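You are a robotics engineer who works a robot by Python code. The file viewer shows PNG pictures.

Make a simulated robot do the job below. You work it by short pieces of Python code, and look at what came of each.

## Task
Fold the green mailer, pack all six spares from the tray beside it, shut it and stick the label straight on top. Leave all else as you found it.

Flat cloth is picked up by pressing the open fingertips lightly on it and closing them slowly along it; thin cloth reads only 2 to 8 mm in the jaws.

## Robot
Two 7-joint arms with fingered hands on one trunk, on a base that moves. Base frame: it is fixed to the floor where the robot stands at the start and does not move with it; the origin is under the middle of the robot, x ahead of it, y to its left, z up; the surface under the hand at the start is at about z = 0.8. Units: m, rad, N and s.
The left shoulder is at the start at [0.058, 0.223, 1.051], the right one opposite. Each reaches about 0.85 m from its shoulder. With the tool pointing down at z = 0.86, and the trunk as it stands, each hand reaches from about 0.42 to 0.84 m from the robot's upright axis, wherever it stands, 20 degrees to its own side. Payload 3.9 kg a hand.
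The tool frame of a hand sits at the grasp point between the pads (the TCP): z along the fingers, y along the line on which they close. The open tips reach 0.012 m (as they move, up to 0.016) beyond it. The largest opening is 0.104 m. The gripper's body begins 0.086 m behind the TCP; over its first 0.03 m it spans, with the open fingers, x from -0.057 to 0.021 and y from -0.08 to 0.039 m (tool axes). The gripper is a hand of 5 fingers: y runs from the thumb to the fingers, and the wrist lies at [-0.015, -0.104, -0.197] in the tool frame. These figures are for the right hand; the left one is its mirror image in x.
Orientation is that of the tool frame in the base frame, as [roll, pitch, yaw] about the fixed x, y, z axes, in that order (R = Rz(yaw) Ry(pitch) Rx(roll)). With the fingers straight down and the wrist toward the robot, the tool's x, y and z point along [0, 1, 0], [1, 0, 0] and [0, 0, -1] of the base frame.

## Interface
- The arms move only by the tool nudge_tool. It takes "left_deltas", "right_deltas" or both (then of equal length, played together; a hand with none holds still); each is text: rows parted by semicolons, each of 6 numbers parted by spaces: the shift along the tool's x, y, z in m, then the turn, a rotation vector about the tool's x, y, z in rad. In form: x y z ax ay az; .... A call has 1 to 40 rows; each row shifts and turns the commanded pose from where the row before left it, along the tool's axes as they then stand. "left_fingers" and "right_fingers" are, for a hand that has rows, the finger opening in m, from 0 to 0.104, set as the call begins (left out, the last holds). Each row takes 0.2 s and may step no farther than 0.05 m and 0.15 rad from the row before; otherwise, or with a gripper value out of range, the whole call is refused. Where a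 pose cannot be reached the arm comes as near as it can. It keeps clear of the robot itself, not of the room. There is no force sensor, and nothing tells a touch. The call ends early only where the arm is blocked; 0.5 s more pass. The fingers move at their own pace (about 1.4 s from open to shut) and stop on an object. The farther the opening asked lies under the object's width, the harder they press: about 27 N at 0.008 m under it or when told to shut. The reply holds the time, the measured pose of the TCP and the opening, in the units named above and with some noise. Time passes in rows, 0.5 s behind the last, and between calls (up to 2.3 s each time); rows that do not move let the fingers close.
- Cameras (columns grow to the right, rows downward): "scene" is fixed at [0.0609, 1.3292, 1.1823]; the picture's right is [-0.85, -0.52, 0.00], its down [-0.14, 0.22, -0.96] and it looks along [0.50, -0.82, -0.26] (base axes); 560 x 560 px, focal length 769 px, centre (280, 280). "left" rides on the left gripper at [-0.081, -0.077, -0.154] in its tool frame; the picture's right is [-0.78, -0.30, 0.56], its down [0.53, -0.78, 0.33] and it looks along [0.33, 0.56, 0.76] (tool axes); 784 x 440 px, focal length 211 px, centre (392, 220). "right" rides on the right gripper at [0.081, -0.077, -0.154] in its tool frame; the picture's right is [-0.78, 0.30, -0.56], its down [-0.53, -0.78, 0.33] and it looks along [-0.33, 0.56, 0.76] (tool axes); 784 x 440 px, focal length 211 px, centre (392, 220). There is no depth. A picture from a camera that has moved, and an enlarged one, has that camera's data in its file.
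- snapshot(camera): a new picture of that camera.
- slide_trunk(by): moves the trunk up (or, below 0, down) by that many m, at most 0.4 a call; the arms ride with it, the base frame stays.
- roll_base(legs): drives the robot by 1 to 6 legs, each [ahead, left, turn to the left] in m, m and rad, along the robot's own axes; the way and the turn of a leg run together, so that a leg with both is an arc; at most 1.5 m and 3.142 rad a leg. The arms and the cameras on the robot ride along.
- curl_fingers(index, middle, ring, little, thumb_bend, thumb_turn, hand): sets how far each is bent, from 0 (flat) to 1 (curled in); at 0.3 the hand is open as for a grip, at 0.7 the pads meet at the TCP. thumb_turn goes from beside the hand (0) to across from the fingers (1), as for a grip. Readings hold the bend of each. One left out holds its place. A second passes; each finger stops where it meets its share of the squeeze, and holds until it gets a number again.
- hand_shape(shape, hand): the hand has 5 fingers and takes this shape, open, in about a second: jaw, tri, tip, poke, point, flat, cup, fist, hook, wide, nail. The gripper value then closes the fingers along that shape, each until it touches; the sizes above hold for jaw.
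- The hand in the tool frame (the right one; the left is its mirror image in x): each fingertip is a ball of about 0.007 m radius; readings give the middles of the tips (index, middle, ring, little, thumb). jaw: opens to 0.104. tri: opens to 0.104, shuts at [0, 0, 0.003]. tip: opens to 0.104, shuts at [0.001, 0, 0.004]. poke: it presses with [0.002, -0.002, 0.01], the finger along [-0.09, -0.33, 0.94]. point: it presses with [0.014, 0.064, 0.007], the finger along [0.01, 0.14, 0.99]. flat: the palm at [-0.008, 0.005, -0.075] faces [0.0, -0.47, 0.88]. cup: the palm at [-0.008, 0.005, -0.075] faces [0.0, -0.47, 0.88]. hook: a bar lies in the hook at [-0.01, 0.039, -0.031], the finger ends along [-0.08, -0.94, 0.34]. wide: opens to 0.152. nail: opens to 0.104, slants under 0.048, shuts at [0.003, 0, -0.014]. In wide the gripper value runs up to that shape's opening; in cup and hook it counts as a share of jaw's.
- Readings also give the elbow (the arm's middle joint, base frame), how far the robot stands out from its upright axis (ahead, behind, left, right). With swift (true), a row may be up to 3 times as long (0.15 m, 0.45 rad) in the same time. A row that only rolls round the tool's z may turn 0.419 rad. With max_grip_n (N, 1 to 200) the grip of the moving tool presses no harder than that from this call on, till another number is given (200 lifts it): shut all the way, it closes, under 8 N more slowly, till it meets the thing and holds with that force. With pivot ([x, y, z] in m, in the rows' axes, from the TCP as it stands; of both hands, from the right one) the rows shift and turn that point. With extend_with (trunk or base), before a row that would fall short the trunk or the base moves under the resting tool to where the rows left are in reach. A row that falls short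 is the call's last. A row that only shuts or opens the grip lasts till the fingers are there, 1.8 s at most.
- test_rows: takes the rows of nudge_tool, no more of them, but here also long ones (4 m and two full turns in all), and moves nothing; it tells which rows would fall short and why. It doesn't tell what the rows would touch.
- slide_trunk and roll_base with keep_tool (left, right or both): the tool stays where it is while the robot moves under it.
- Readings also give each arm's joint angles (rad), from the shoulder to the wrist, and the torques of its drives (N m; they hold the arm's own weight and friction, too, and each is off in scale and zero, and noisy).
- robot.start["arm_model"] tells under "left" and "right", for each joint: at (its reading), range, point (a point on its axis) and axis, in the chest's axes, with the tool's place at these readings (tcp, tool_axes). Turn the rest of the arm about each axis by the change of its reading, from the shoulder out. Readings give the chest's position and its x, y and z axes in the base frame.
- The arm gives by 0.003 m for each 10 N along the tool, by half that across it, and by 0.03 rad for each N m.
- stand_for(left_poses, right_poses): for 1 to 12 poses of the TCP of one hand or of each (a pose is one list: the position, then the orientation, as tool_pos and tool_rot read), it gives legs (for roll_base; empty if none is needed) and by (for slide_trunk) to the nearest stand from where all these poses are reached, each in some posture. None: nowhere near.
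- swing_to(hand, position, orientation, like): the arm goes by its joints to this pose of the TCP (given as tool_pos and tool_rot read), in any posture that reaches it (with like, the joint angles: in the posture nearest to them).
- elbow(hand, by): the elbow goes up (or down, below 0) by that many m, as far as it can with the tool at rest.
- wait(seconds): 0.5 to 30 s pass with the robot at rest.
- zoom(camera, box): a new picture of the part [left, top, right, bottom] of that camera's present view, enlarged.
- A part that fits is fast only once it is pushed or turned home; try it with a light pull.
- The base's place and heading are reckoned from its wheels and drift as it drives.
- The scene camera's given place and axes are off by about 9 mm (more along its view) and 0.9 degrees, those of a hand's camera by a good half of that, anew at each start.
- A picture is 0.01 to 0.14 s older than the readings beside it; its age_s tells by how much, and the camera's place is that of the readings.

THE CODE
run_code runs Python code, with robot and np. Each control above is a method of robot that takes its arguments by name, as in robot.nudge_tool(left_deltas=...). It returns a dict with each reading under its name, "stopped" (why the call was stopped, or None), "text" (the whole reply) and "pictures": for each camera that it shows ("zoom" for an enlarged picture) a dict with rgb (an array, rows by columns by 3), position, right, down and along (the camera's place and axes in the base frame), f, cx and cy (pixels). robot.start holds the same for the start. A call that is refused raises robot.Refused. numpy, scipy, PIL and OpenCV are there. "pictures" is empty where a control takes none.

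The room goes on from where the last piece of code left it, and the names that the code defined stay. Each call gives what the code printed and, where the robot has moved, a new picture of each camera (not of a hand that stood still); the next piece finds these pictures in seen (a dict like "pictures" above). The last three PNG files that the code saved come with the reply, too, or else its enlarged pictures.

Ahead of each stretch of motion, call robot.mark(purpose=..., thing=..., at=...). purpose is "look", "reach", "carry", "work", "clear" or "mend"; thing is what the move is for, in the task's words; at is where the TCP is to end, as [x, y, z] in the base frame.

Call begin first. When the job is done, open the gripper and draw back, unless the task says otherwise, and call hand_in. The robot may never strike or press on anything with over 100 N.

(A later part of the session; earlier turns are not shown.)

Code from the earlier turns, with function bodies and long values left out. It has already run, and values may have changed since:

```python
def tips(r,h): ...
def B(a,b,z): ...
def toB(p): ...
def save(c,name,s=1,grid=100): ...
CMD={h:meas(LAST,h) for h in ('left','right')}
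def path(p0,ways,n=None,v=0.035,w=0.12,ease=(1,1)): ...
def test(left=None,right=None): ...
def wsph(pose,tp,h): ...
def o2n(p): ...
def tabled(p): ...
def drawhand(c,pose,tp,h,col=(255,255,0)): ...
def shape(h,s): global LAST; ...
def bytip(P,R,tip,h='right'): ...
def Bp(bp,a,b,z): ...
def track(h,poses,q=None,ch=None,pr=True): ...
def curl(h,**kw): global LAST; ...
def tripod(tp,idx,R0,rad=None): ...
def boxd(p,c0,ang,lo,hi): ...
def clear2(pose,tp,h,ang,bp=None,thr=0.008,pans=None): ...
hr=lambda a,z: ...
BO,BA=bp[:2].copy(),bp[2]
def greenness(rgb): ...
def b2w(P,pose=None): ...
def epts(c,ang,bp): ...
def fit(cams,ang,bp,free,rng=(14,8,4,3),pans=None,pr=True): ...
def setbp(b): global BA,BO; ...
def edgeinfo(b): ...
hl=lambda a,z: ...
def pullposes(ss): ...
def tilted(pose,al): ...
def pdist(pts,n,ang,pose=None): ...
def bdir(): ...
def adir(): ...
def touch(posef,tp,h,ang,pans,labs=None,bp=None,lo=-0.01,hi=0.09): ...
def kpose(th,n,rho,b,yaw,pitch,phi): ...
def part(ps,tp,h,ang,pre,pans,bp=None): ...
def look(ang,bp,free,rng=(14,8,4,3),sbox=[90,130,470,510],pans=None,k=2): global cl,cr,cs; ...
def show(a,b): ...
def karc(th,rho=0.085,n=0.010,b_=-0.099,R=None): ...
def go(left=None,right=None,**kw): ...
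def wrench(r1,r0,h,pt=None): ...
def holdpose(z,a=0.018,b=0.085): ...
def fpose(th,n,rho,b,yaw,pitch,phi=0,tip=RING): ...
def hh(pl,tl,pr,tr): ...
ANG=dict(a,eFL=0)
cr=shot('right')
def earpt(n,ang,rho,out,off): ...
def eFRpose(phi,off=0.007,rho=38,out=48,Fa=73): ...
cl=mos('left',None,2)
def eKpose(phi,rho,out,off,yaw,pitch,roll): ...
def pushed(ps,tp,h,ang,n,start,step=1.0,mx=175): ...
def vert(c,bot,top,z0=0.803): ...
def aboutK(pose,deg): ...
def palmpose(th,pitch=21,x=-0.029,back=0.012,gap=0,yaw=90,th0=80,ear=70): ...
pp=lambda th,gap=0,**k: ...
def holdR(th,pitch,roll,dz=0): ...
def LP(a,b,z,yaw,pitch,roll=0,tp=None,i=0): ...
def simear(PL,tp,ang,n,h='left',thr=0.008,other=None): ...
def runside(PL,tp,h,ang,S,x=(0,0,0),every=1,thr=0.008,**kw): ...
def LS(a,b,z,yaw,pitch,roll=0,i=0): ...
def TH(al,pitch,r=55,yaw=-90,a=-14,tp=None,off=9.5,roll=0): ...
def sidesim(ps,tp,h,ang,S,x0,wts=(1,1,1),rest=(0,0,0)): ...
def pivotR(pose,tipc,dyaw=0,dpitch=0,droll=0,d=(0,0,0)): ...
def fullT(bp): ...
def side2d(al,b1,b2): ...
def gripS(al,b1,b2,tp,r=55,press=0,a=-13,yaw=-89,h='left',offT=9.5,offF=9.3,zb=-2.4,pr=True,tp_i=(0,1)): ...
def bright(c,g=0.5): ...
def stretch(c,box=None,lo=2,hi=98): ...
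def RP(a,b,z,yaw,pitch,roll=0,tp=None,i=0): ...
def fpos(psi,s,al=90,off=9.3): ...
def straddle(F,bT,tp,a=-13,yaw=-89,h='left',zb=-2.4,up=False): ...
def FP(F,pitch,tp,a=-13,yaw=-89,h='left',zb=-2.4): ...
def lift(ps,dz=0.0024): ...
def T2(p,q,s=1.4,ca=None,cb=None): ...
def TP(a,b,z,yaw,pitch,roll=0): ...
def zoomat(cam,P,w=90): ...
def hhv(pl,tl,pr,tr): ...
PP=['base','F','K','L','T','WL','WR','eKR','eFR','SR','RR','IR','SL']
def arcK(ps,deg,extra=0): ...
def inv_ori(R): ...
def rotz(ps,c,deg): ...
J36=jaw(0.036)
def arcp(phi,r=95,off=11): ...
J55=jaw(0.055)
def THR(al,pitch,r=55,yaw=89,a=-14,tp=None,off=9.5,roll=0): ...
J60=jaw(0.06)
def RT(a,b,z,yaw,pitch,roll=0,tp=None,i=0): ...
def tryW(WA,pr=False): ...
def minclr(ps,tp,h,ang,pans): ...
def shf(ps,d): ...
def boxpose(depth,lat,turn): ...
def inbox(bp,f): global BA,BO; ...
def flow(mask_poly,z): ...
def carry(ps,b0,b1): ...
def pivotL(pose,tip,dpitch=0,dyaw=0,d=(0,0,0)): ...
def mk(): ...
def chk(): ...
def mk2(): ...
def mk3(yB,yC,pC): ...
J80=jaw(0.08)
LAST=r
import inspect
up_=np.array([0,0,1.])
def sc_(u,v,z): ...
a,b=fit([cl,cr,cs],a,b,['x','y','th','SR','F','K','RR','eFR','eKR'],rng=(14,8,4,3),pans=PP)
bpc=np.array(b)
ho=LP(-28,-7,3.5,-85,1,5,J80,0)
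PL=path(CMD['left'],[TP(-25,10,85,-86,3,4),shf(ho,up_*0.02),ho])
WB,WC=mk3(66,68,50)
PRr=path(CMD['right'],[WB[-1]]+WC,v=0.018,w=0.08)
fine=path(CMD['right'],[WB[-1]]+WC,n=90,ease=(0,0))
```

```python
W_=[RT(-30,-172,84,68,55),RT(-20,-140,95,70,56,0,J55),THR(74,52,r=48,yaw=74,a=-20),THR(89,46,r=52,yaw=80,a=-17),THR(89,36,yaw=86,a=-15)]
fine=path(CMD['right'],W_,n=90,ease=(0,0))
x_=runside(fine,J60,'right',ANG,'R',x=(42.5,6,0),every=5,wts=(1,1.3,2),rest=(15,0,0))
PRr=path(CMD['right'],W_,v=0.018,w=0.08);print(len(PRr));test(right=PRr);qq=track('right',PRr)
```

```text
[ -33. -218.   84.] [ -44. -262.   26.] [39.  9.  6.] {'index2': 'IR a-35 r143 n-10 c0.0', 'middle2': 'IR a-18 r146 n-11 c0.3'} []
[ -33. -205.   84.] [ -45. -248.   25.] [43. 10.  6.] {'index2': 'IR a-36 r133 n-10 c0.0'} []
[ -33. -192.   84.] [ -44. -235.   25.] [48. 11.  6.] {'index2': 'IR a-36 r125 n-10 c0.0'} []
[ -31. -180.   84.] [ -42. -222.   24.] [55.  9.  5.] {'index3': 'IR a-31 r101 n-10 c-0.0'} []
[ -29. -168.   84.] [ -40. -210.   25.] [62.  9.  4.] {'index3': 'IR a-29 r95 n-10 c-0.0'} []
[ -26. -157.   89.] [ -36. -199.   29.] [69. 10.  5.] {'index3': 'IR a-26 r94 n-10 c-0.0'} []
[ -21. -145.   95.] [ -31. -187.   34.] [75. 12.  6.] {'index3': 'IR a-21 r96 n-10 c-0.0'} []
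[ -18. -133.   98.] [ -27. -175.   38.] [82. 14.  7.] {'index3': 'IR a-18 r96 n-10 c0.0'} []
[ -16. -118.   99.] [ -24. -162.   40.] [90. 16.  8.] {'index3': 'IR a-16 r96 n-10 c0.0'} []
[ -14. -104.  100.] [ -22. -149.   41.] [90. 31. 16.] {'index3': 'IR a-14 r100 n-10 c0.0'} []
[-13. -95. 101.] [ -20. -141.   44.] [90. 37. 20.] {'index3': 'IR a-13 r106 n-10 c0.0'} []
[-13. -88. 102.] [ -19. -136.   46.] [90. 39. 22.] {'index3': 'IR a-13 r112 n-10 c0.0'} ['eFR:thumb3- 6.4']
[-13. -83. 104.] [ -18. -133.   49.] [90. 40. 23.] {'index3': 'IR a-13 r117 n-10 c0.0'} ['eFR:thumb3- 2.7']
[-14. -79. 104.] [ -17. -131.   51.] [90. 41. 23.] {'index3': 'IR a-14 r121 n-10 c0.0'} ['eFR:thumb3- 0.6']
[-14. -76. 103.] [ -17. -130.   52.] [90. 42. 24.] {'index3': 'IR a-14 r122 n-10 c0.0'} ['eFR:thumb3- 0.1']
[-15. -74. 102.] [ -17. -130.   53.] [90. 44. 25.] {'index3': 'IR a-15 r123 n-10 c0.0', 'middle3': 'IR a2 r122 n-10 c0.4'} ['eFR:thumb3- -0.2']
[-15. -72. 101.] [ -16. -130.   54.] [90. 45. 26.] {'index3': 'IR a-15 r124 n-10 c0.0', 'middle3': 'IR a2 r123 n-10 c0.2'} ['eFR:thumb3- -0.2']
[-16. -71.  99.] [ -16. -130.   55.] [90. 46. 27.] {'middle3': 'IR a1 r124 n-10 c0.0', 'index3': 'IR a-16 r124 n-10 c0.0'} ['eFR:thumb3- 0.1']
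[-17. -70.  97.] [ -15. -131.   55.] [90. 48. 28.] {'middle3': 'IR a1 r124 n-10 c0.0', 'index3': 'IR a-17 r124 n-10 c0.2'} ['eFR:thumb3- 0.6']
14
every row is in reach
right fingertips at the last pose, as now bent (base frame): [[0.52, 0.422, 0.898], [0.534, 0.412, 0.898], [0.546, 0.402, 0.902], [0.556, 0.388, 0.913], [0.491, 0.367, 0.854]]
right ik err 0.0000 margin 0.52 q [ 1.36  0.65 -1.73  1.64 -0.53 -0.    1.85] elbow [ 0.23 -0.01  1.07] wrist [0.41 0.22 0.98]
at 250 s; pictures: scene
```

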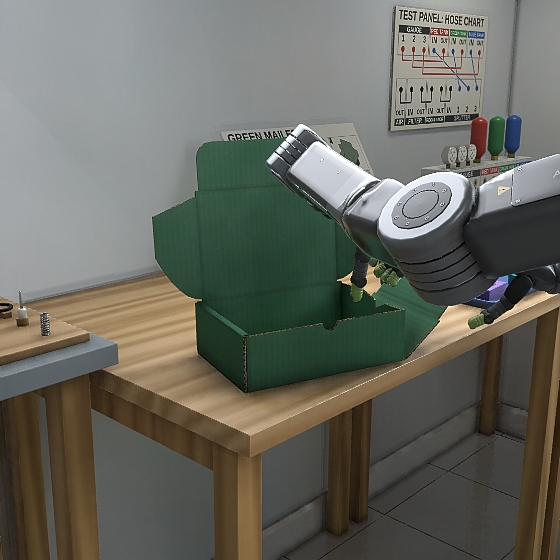

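```python
src=inspect.getsource(sidesim).replace("min(1.5,90.5-x[0])","1.5")
exec(src)
for W_ in ([RT(-30,-172,84,68,55),RT(-20,-140,95,70,56,0,J55),THR(74,52,r=48,yaw=74,a=-20),THR(89,46,r=52,yaw=80,a=-17),THR(89,36,yaw=86,a=-15)],
           [RT(-30,-172,86,68,55),RT(-20,-138,102,70,56,0,J55),THR(74,52,r=56,yaw=74,a=-20),THR(88,46,r=56,yaw=80,a=-17),THR(89,36,yaw=86,a=-15)]):
    fine=path(CMD['right'],W_,n=90,ease=(0,0))
    x_=runside(fine,J55,'right',ANG,'R',x=(42.5,6,0),every=5,wts=(1,1,1),rest=(-10,-10,-10));print()
```

```text
[ -33. -219.   82.] [ -44. -261.   27.] [35. 13.  9.] {'index2': 'IR a-36 r143 n-10 c0.0'} []
[ -34. -206.   82.] [ -44. -247.   27.] [38. 14. 11.] {'index2': 'IR a-36 r133 n-10 c0.0'} []
[ -33. -193.   82.] [ -43. -234.   26.] [44. 14. 11.] {'index3': 'IR a-33 r109 n-10 c0.0', 'index2': 'IR a-36 r124 n-10 c0.0'} []
[ -32. -181.   82.] [ -42. -221.   26.] [53. 10.  6.] {'index3': 'IR a-32 r100 n-10 c-0.0', 'index2': 'IR a-35 r116 n-10 c-0.0'} []
[ -30. -169.   82.] [ -39. -209.   26.] [61.  8.  3.] {'index3': 'IR a-30 r94 n-10 c0.0'} []
[ -26. -158.   87.] [ -35. -197.   31.] [68.  8.  3.] {'index3': 'IR a-26 r93 n-10 c0.0'} []
[ -22. -147.   93.] [ -30. -186.   36.] [75. 11.  5.] {'index3': 'IR a-22 r94 n-10 c-0.0'} []
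[ -19. -134.   96.] [ -27. -174.   40.] [82. 13.  7.] {'index3': 'IR a-19 r94 n-10 c-0.0'} []
[ -16. -120.   97.] [ -24. -161.   42.] [90. 15.  8.] {'index3': 'IR a-16 r94 n-10 c0.0'} []
[ -14. -106.   98.] [ -21. -148.   43.] [95. 20. 13.] {'index3': 'IR a-14 r96 n-10 c0.0'} []
[-13. -96.  99.] [ -20. -140.   45.] [84. 40. 33.] {'index3': 'IR a-13 r111 n-10 c0.1'} []
[-13. -90. 100.] [ -19. -135.   48.] [82. 42. 36.] {'thumb3': 'SR a-19 r49 n-10 c-0.0', 'index3': 'IR a-13 r119 n-10 c0.0'} ['eFR:thumb3- 4.8']
[-14. -84. 102.] [ -18. -131.   51.] [86. 38. 33.] {'thumb3': 'SR a-18 r51 n-10 c-0.0', 'index3': 'IR a-14 r119 n-10 c0.0'} ['eFR:thumb3- 1.0']
[-14. -80. 102.] [ -17. -129.   53.] [89. 37. 32.] {'thumb3': 'SR a-17 r52 n-10 c0.0', 'index3': 'IR a-14 r120 n-10 c0.0'} ['eFR:thumb3- -1.1']
[-15. -78. 101.] [ -17. -128.   54.] [89. 38. 32.] {'thumb3': 'SR a-17 r53 n-10 c0.0', 'index3': 'IR a-15 r121 n-10 c0.0'} ['eFR:thumb3- -1.7']
[-15. -76. 100.] [ -16. -128.   55.] [90. 38. 33.] {'thumb3': 'SR a-16 r54 n-10 c0.0', 'index3': 'IR a-15 r122 n-10 c0.0', 'middle3': 'IR a2 r120 n-10 c0.3'} ['eFR:thumb3- -2.1']
[-16. -74.  99.] [ -16. -128.   56.] [90. 39. 34.] {'thumb3': 'SR a-16 r54 n-10 c0.0', 'index3': 'IR a-16 r123 n-10 c0.0', 'middle3': 'IR a1 r121 n-10 c0.2'} ['eFR:thumb3- -2.2']
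[-16. -73.  97.] [ -15. -128.   56.] [90. 41. 36.] {'middle3': 'IR a1 r122 n-10 c-0.0', 'thumb3': 'SR a-15 r55 n-10 c0.0', 'index3': 'IR a-16 r123 n-10 c0.0'} ['eFR:thumb3- -1.9']
[-17. -72.  96.] [ -15. -129.   56.] [89. 42. 37.] {'thumb3': 'SR a-15 r55 n-10 c0.0', 'middle3': 'IR a0 r123 n-10 c0.0', 'index3': 'IR a-17 r124 n-10 c0.2'} ['eFR:thumb3- -1.4']

[ -33. -219.   82.] [ -44. -261.   28.] [35. 13.  9.] {'index2': 'IR a-36 r143 n-10 c0.0'} []
[ -33. -206.   82.] [ -44. -247.   28.] [38. 14. 12.] {'index2': 'IR a-36 r134 n-10 c0.0'} []
[ -33. -193.   83.] [ -43. -234.   28.] [44. 14. 11.] {'index3': 'IR a-33 r110 n-10 c-0.0', 'index2': 'IR a-36 r125 n-10 c-0.0'} []
[ -32. -181.   83.] [ -42. -221.   28.] [54. 10.  6.] {'index3': 'IR a-32 r102 n-10 c0.0', 'index2': 'IR a-35 r117 n-10 c0.1'} []
[ -30. -169.   85.] [ -39. -209.   29.] [61.  9.  4.] {'index3': 'IR a-30 r96 n-10 c-0.0'} []
[ -27. -158.   90.] [ -36. -198.   34.] [68. 10.  5.] {'index3': 'IR a-27 r96 n-10 c-0.0'} []
[ -23. -148.   97.] [ -32. -187.   41.] [72. 14.  9.] {'index3': 'IR a-23 r99 n-10 c-0.0'} []
[ -20. -136.  102.] [ -28. -176.   46.] [76. 19. 13.] {'index3': 'IR a-20 r101 n-10 c0.0'} []
[ -17. -122.  104.] [ -24. -163.   49.] [81. 24. 17.] {'index3': 'IR a-17 r103 n-10 c-0.0'} []
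[ -14. -108.  106.] [ -21. -150.   51.] [67. 43. 38.] {'thumb3': 'SR a-21 r59 n-10 c-0.0', 'index3': 'IR a-14 r126 n-10 c0.0'} []
[-13. -98. 106.] [ -20. -142.   53.] [75. 40. 35.] {'thumb3': 'SR a-20 r56 n-10 c-0.0', 'index3': 'IR a-13 r124 n-10 c0.0'} []
[-13. -91. 107.] [ -19. -137.   55.] [81. 38. 33.] {'thumb3': 'SR a-19 r56 n-10 c-0.0', 'index3': 'IR a-13 r123 n-10 c0.0'} ['eFR:thumb3- 6.6']
[-14. -85. 107.] [ -18. -133.   56.] [85. 36. 31.] {'thumb3': 'SR a-18 r56 n-10 c-0.0', 'index3': 'IR a-14 r122 n-10 c0.0'} ['eFR:thumb3- 2.4']
[-14. -81. 106.] [ -17. -130.   57.] [88. 35. 30.] {'thumb3': 'SR a-17 r56 n-10 c0.0', 'index3': 'IR a-14 r123 n-10 c0.0'} ['eFR:thumb3- -0.0']
[-15. -79. 105.] [ -17. -129.   58.] [89. 36. 31.] {'thumb3': 'SR a-17 r57 n-10 c0.0', 'index3': 'IR a-15 r123 n-10 c0.0'} ['eFR:thumb3- -1.0']
[-15. -76. 103.] [ -16. -129.   58.] [89. 37. 32.] {'thumb3': 'SR a-16 r57 n-10 c0.0', 'index3': 'IR a-15 r124 n-10 c0.0'} ['eFR:thumb3- -1.6']
[-16. -74. 101.] [ -16. -128.   58.] [90. 38. 33.] {'thumb3': 'SR a-16 r57 n-10 c-0.0', 'index3': 'IR a-16 r124 n-10 c0.0', 'middle3': 'IR a1 r123 n-10 c0.2'} ['eFR:thumb3- -2.0']
[-16. -73.  98.] [ -15. -128.   57.] [90. 40. 35.] {'middle3': 'IR a1 r123 n-10 c-0.0', 'thumb3': 'SR a-15 r56 n-10 c0.0', 'index3': 'IR a-16 r124 n-10 c0.0'} ['eFR:thumb3- -1.9']
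[-17. -72.  96.] [ -15. -129.   56.] [89. 42. 37.] {'middle3': 'IR a0 r123 n-10 c-0.0', 'thumb3': 'SR a-15 r55 n-10 c0.0', 'index3': 'IR a-17 r124 n-10 c0.2'} ['eFR:thumb3- -1.4']
at 250 s; pictures: none, as the robot has not moved
```

```python
ho=LP(-31,-5,2.5,-85,1,5,J80,0)
PL=path(CMD['left'],[TP(-26,0,88,-86,3,4),shf(ho,up_*0.035),ho],v=0.035)
PL+= [PL[-1]]
test(left=PL)
robot.mark(purpose="reach",thing="floor of the green mailer (to steady it)",at=ho[0].tolist())
go(left=PL,left_fingers=0.08)
a,b=look(ANG,bpc,['x','y','th','SR','F','K','RR'],pans=PP)
print(a,b)
```

```text
every row is in reach
left fingertips at the last pose, as now bent (base frame): [[0.561, 0.527, 0.809], [0.574, 0.518, 0.811], [0.589, 0.513, 0.817], [0.598, 0.508, 0.829], [0.592, 0.577, 0.806]]
t 252.8 stopped None
left B [-25.6  36.9  13.8] err mm [ 3.8 -4.5  8.4] rot [0.007 0.003 0.   ] w 0.0805 q [ 1.26  0.23 -0.93  0.52  1.59 -1.57 -1.81] el [0.31 0.68 1.04]
   bend [0.4, 0.39, 0.4, 0.4, 0.39, 0.99] tipsB [[-26.8, -9.0, 9.5], [-10.6, -9.5, 10.8], [6.9, -7.3, 16.2], [20.3, -7.4, 32.5], [-29.1, 85.4, 9.9]]
right B [ -35.4 -248.2   58. ] err mm [ 0.6 -2.6  1. ] rot [-0.005  0.002  0.002] w 0.0613 q [ 1.31  0.99 -2.11  1.99 -1.38 -0.79  2.54] el [ 0.14 -0.08  1.08]
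   bend [0.47, 0.47, 0.47, 0.46, 0.46, 1.0] tipsB [[-32.4, -222.2, 85.8], [-16.0, -228.2, 85.2], [-1.6, -236.8, 88.2], [10.1, -250.9, 97.8], [-41.9, -267.7, 24.8]]
EXTRA ["left joints allow a turn about the tool's z of: [0.0, -4.014]"]
fit {'x': 0.5697, 'y': 0.4749, 'th': -0.5323, 'SR': 40.9, 'F': 91.0, 'K': 84.4, 'RR': 7.5} n 1220 inl 672 med 0.77
centre depth 119.2 lateral -209.5 turn vs table -18.6
{'K': np.float64(84.42779233194959), 'WR': 12, 'L': 0, 'T': np.float64(0.11630386238499771), 'F': np.float64(90.99143916993009), 'eFL': 90, 'eFR': 85, 'eKR': 85, 'eKL': 90, 'SL': 90, 'RL': 86, 'IL': 94, 'SR': np.float64(40.90924815916534), 'RR': np.float64(7.511424127140666), 'IR': 0} [ 0.5697  0.4749 -0.5323]
at 253 s; pictures: scene, left, a.png, b.png, c.png
```

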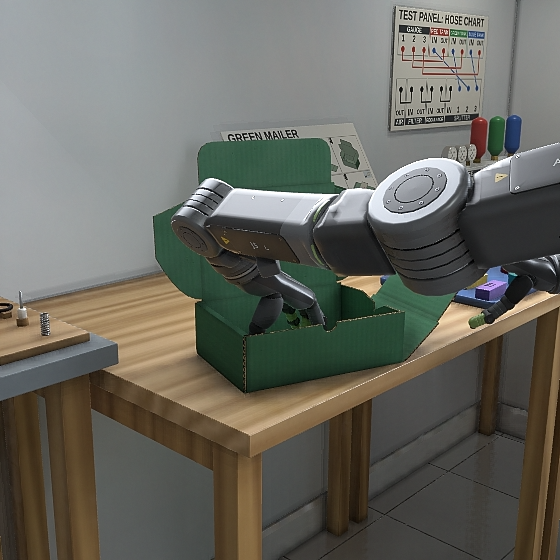

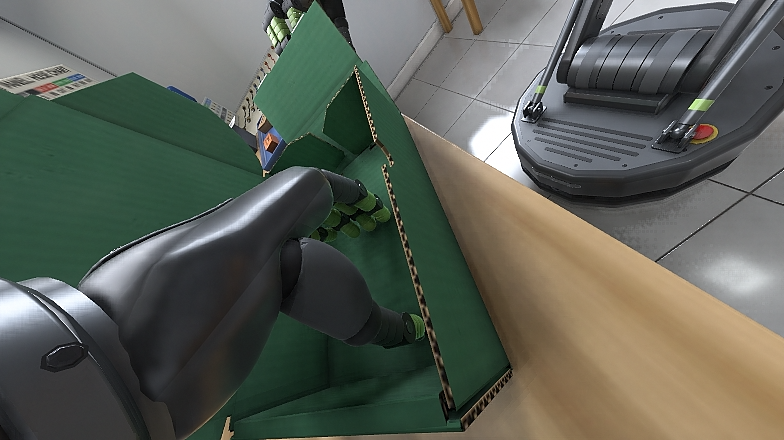

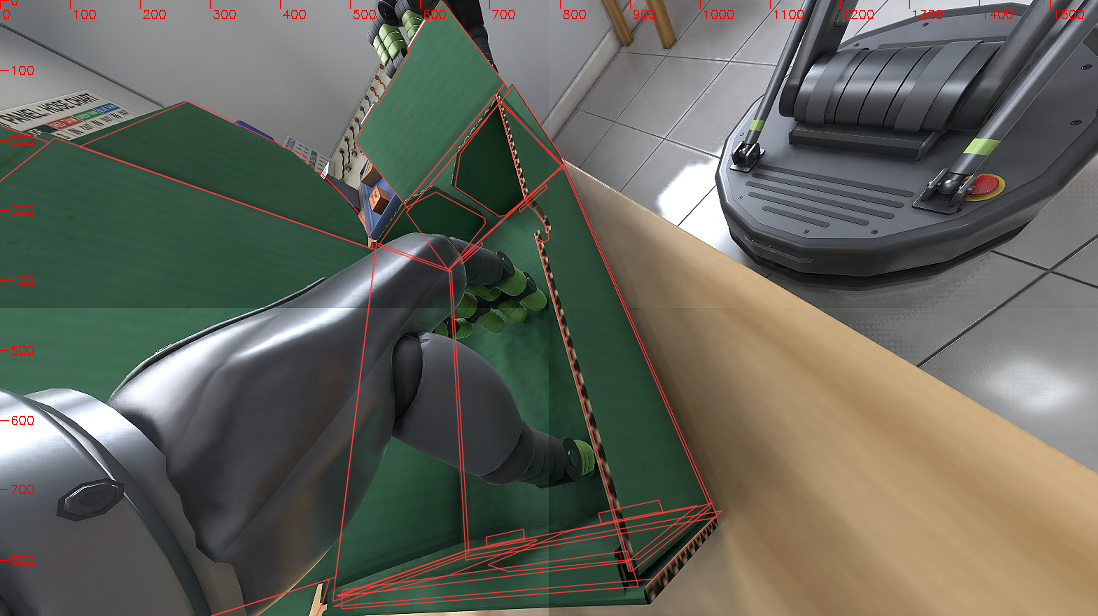

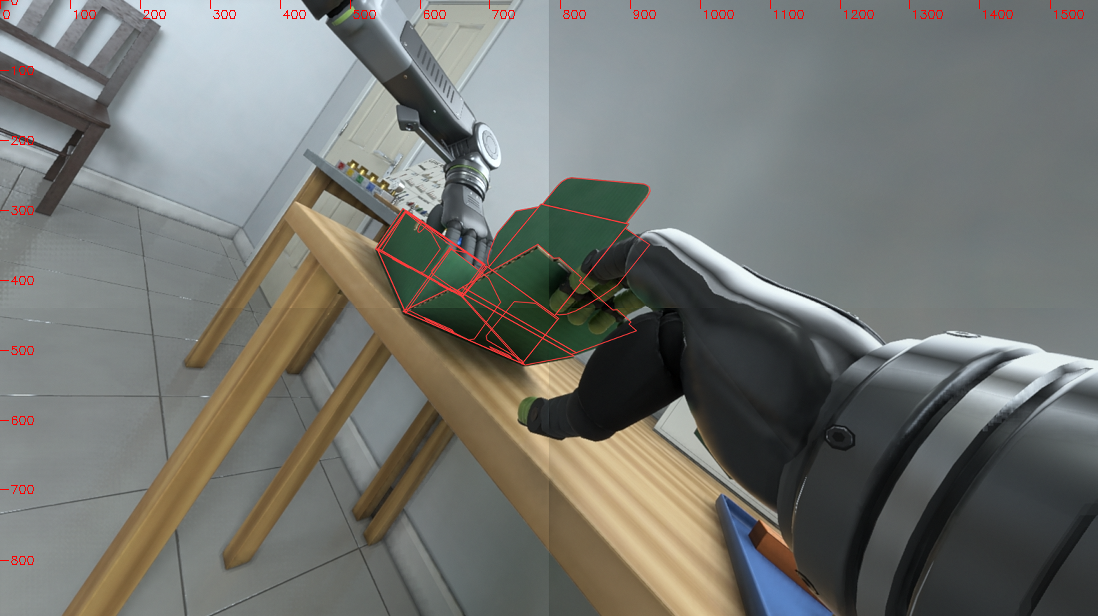

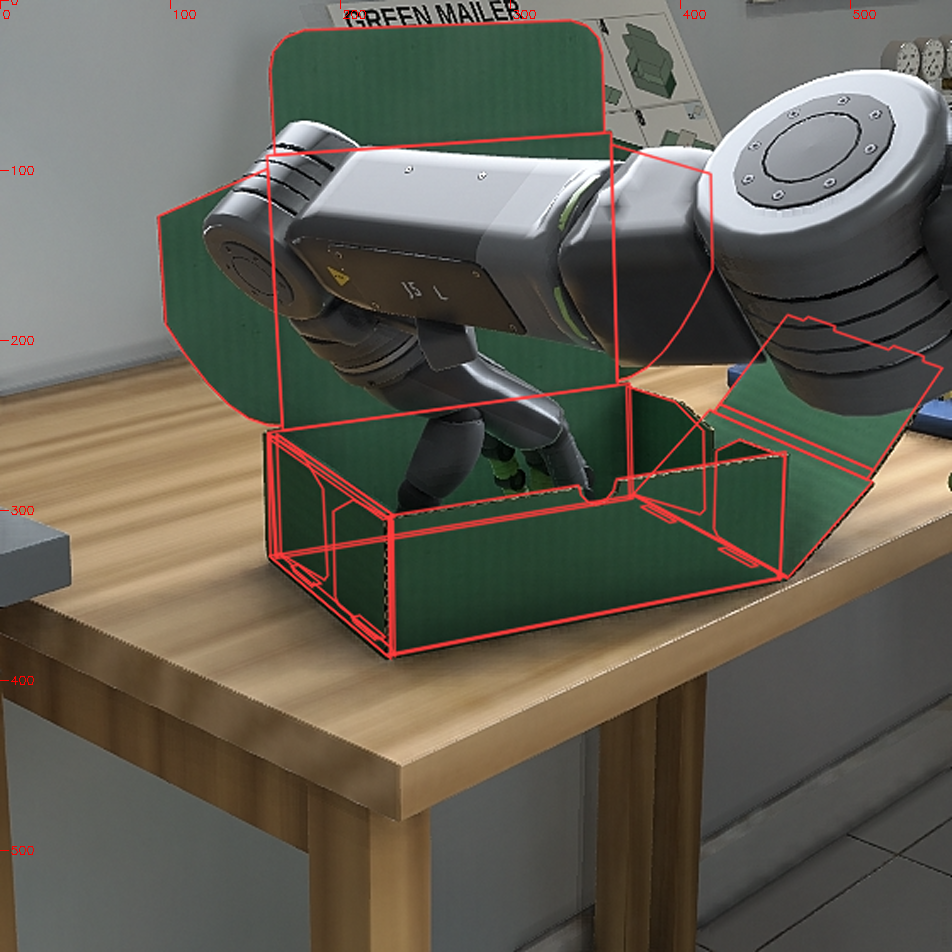

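```python
bpc=np.array([0.5699,0.4747,-0.5305]);setbp(bpc)
W_=[RT(-30,-180,90,68,55),RT(-20,-145,104,70,54,0,J55),THR(74,51,r=56,yaw=74,a=-20)]
fine=path(CMD['right'],W_,n=60,ease=(0,0))
x_=runside(fine,J55,'right',ANG,'R',x=(42.5,6,0),every=5,wts=(1,1,1),rest=(-10,-10,-10))
PRr=path(CMD['right'],W_,v=0.018,w=0.08);print(len(PRr));test(right=PRr)
robot.mark(purpose="work",thing="right side wall of the green mailer",at=PRr[-1][0].tolist())
go(right=PRr,right_fingers=0.055)
A0=dict(ANG);A0.update(SR=76,RR=35,IR=25,eFR=89,eKR=89)
a,b=look(A0,bpc,['x','y','th','SR','F','K','RR','IR'],pans=PP)
print(a,b)
```

```text
[ -32. -220.   82.] [ -43. -261.   28.] [35. 13.  9.] {'index2': 'IR a-35 r144 n-10 c0.0'} []
[ -33. -209.   83.] [ -43. -250.   28.] [37. 14. 12.] {'index2': 'IR a-36 r137 n-10 c0.0'} []
[ -32. -198.   84.] [ -43. -239.   29.] [41. 15. 12.] {'index2': 'IR a-35 r130 n-10 c0.0', 'index3': 'IR a-32 r115 n-10 c0.3'} []
[ -32. -188.   86.] [ -42. -228.   31.] [49. 12.  8.] {'index3': 'IR a-32 r109 n-10 c-0.0', 'index2': 'IR a-34 r124 n-10 c-0.0'} []
[ -30. -179.   89.] [ -40. -218.   33.] [55. 11.  7.] {'index3': 'IR a-30 r105 n-10 c0.0'} []
[ -28. -169.   93.] [ -37. -209.   37.] [60. 13.  8.] {'index3': 'IR a-28 r103 n-10 c0.0'} []
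[ -24. -160.   98.] [ -34. -200.   43.] [64. 15. 11.] {'index3': 'IR a-24 r104 n-10 c0.0'} []
[ -21. -150.  103.] [ -30. -191.   48.] [68. 18. 13.] {'index3': 'IR a-21 r106 n-10 c0.0'} []
[ -19. -140.  104.] [ -28. -182.   49.] [73. 20. 15.] {'index3': 'IR a-19 r105 n-10 c0.0'} []
[ -17. -130.  105.] [ -25. -172.   51.] [77. 23. 17.] {'index3': 'IR a-17 r104 n-10 c0.0'} []
[ -16. -119.  106.] [ -23. -162.   52.] [78. 29. 23.] {'index3': 'IR a-16 r107 n-10 c0.0'} []
[ -14. -108.  106.] [ -21. -152.   52.] [66. 44. 39.] {'thumb3': 'SR a-21 r60 n-10 c0.0', 'index3': 'IR a-14 r127 n-10 c0.0'} []
[-13. -99. 106.] [ -20. -143.   53.] [74. 41. 36.] {'thumb3': 'SR a-20 r56 n-10 c0.0', 'index3': 'IR a-13 r124 n-10 c0.0'} []
9
every row is in reach
right fingertips at the last pose, as now bent (base frame): [[0.509, 0.397, 0.908], [0.521, 0.385, 0.908], [0.53, 0.371, 0.911], [0.535, 0.354, 0.921], [0.479, 0.359, 0.85]]
t 255.1 stopped None
left B [-25.3  38.6  14.5] err mm [ 3.9 -2.6  9.1] rot [0.005 0.003 0.   ] w 0.0828 q [ 1.26  0.24 -0.93  0.52  1.59 -1.57 -1.81] el [0.31 0.68 1.04]
   bend [0.38, 0.39, 0.4, 0.4, 0.39, 0.99] tipsB [[-26.9, -8.3, 9.2], [-10.2, -7.8, 11.6], [7.2, -5.5, 17.0], [20.7, -5.6, 33.3], [-29.5, 86.2, 10.9]]
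right B [ -15.6 -126.    84.3] err mm [-1.5 -2.4  2.9] rot [-0.007 -0.005  0.006] w 0.056 q [ 1.41  0.69 -2.01  1.78 -1.16 -0.62  2.52] el [ 0.22 -0.02  1.08]
   bend [0.48, 0.49, 0.49, 0.49, 0.49, 1.0] tipsB [[-14.4, -101.0, 108.8], [1.9, -105.4, 109.0], [16.2, -112.5, 111.9], [28.6, -125.0, 121.4], [-21.6, -145.4, 54.2]]
EXTRA ["right joints allow a turn about the tool's z of: [3.142, -1.92]"]
fit {'x': 0.5695, 'y': 0.4752, 'th': -0.5299, 'SR': 94.0, 'F': 88.8, 'K': 84.2, 'RR': 27.5, 'IR': 7.3} n 1225 inl 615 med 0.99
centre depth 118.9 lateral -209.2 turn vs table -18.5
{'K': np.float64(84.21749629895051), 'WR': 12, 'L': 0, 'T': np.float64(0.11630386238499771), 'F': np.float64(88.79577016372464), 'eFL': 90, 'eFR': 89, 'eKR': 89, 'eKL': 90, 'SL': 90, 'RL': 86, 'IL': 94, 'SR': np.float64(93.99873500115977), 'RR': np.float64(27.525957956249623), 'IR': np.float64(7.319443784076216)} [ 0.5695  0.4752 -0.5299]
at 255 s; pictures: scene, right, a.png, b.png, c.png
```

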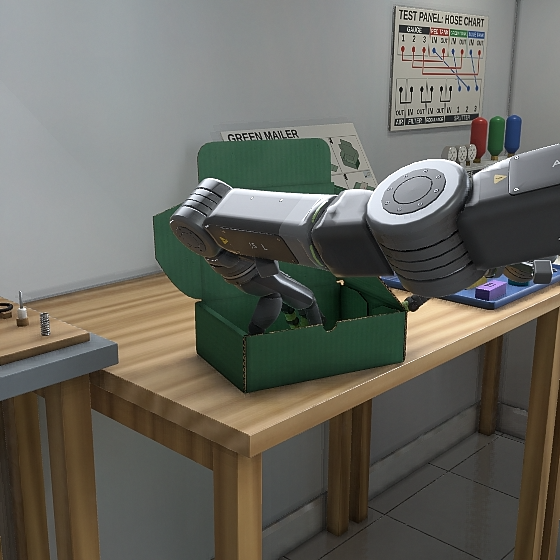

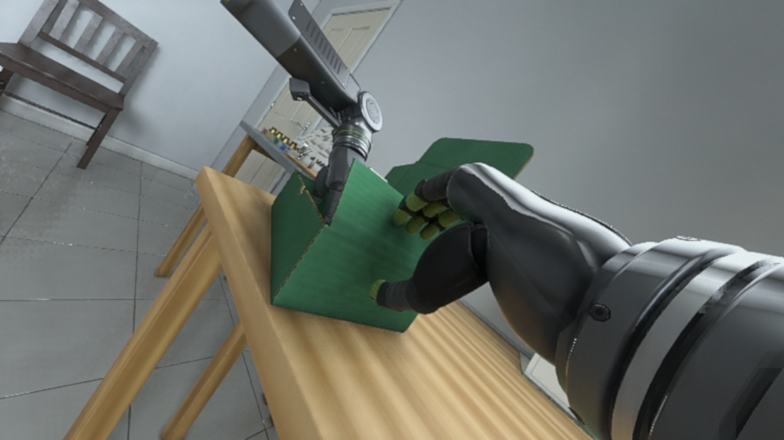

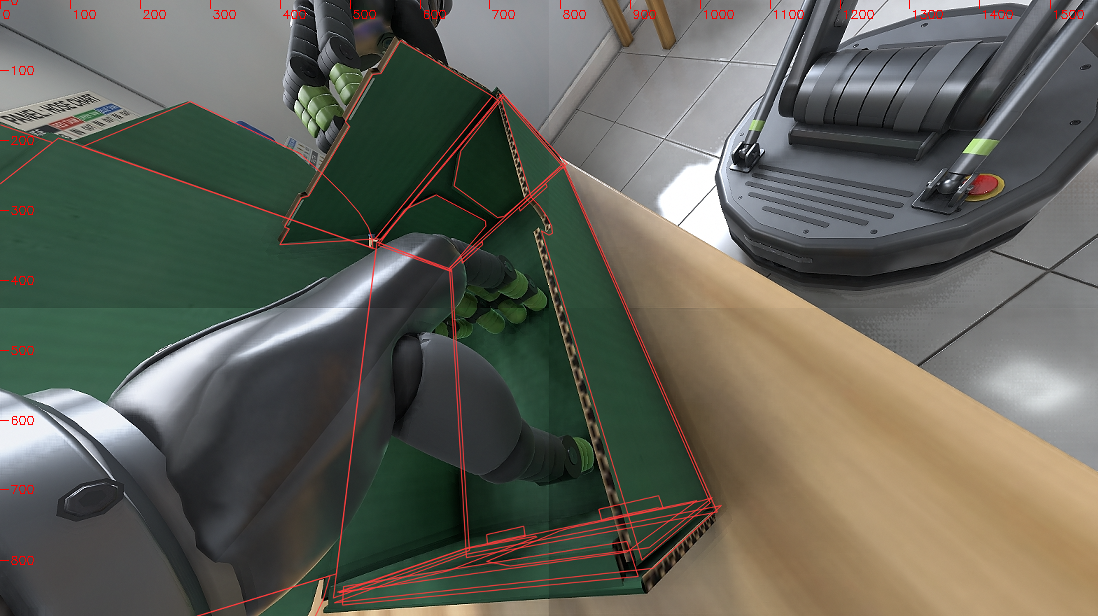

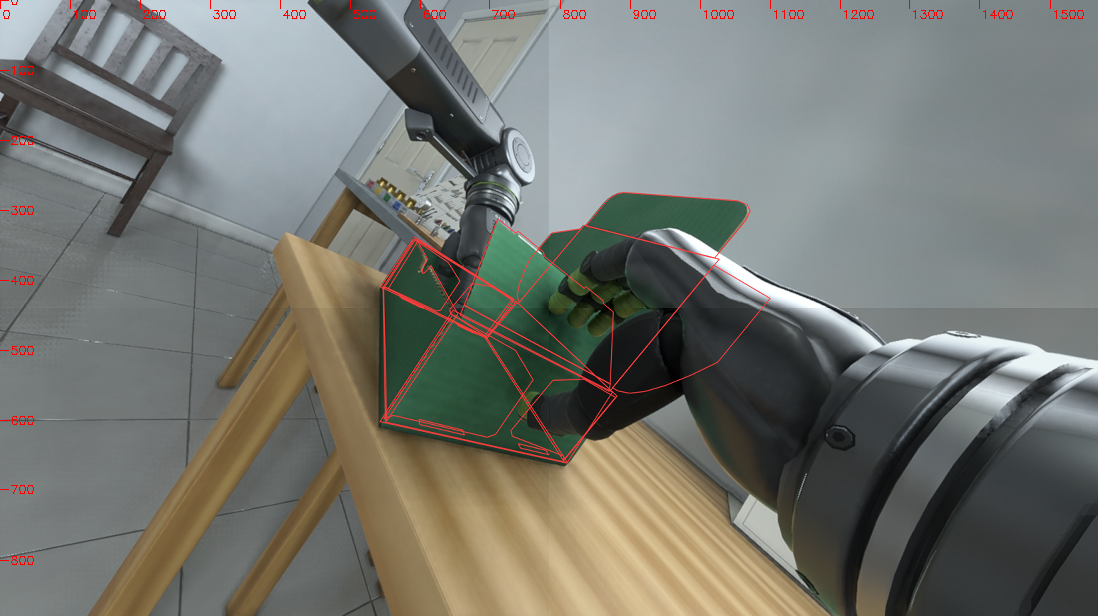

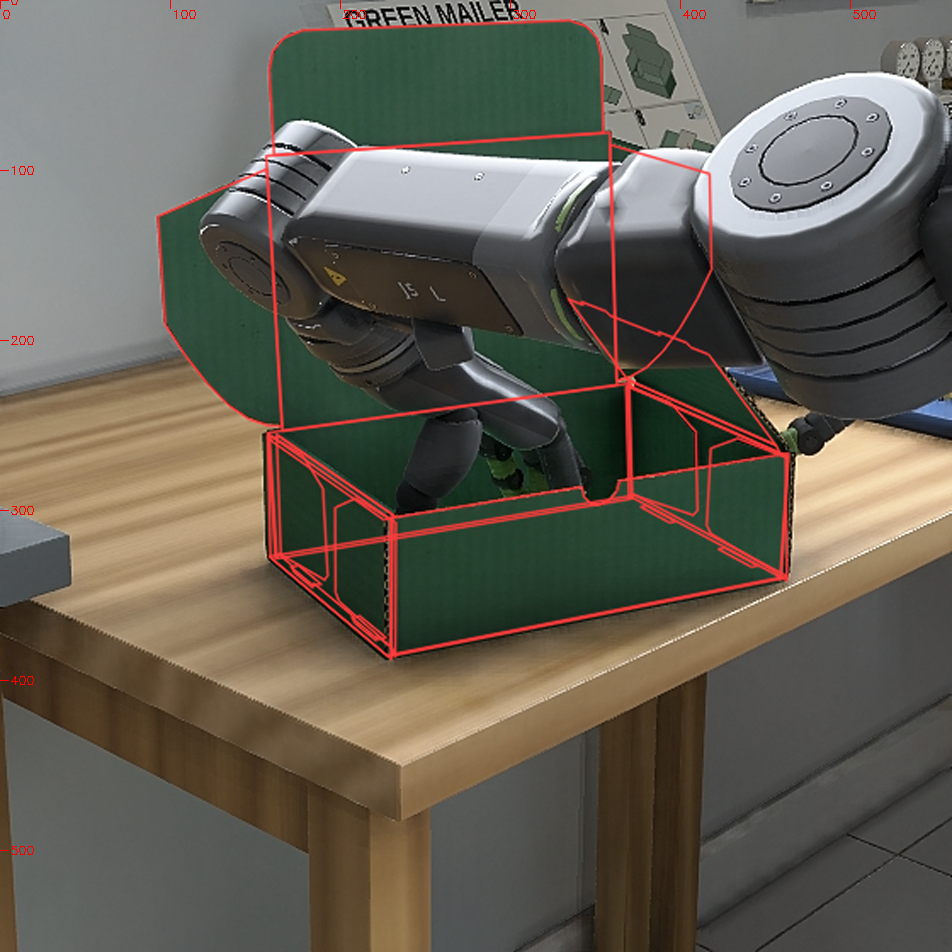

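```python
z1=zoomat('right',B(-0.076,-0.117,0.06),110);save(bright(z1,0.7),'a.png',1)
z2=zoomat('left',B(-0.076,-0.117,0.06),110);save(bright(z2,0.7),'b.png',1)
z3=zoomat('left',B(0.076,-0.117,0.07),110);save(bright(z3,0.7),'c.png',1)
```

```text
at 255 s; pictures: a.png, b.png, c.png
```

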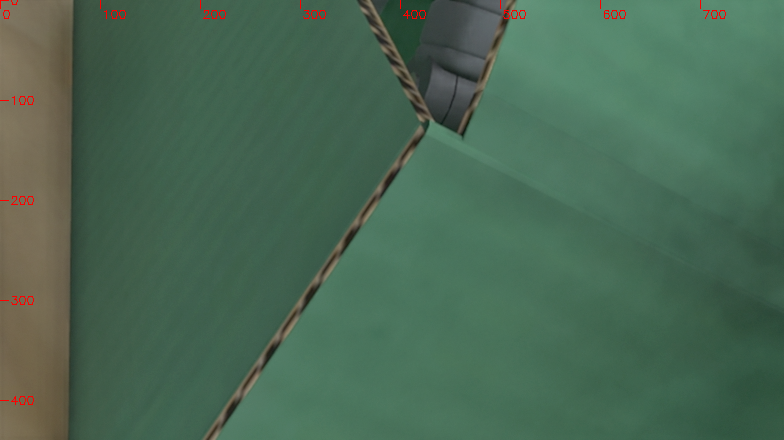

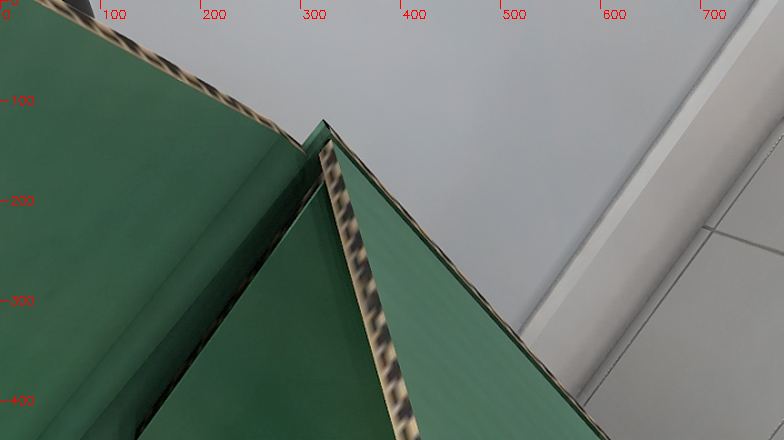

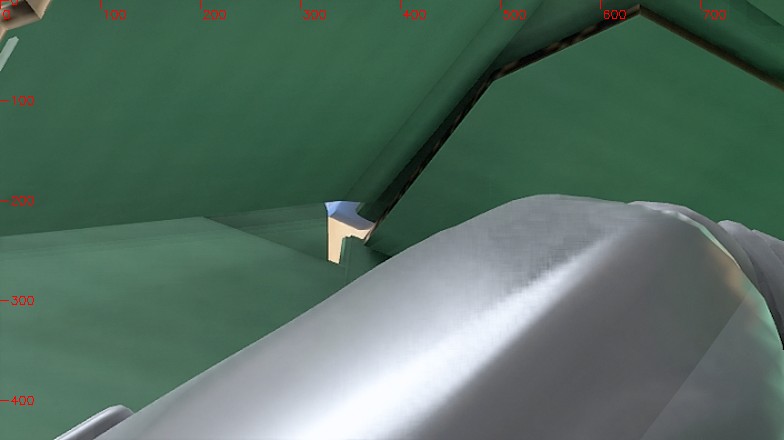

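```python
A0=dict(ANG);A0.update(SR=90,RR=27,IR=12,eFR=90,eKR=90,F=90)
a,b=fit([cr],A0,bpc,['x','y','th','RR','K'],pans=['F','K','L','T','WR','SR','IR'])
print(toB(np.array([b[0],b[1],0.8]))*1000,np.degrees(b[2]-BA))
a1,b1=fit([cl],A0,bpc,['x','y','th','RR','K'],pans=PP)
print(toB(np.array([b1[0],b1[1],0.8]))*1000,np.degrees(b1[2]-BA))
show(a,b)
print(J36*1000)
```

```text
fit {'x': 0.5678, 'y': 0.4751, 'th': -0.5286, 'RR': 32.3, 'K': 84.0} n 251 inl 184 med 0.36
[-2.0713 -0.7081  0.    ] 0.1065038806525471
fit {'x': 0.5725, 'y': 0.4775, 'th': -0.5385, 'RR': 27.4, 'K': 84.6} n 389 inl 240 med 0.76
[0.8005 3.7159 0.    ] -0.45796764734785383
[[  5.9654  24.5846   3.6192]
 [-11.1038  24.8615   4.0346]
 [-27.3808  25.7923   0.0692]
 [-42.2769  26.2    -14.4923]
 [  0.1731 -25.7577   2.5154]]
at 255 s; pictures: a.png, b.png, c.png
```

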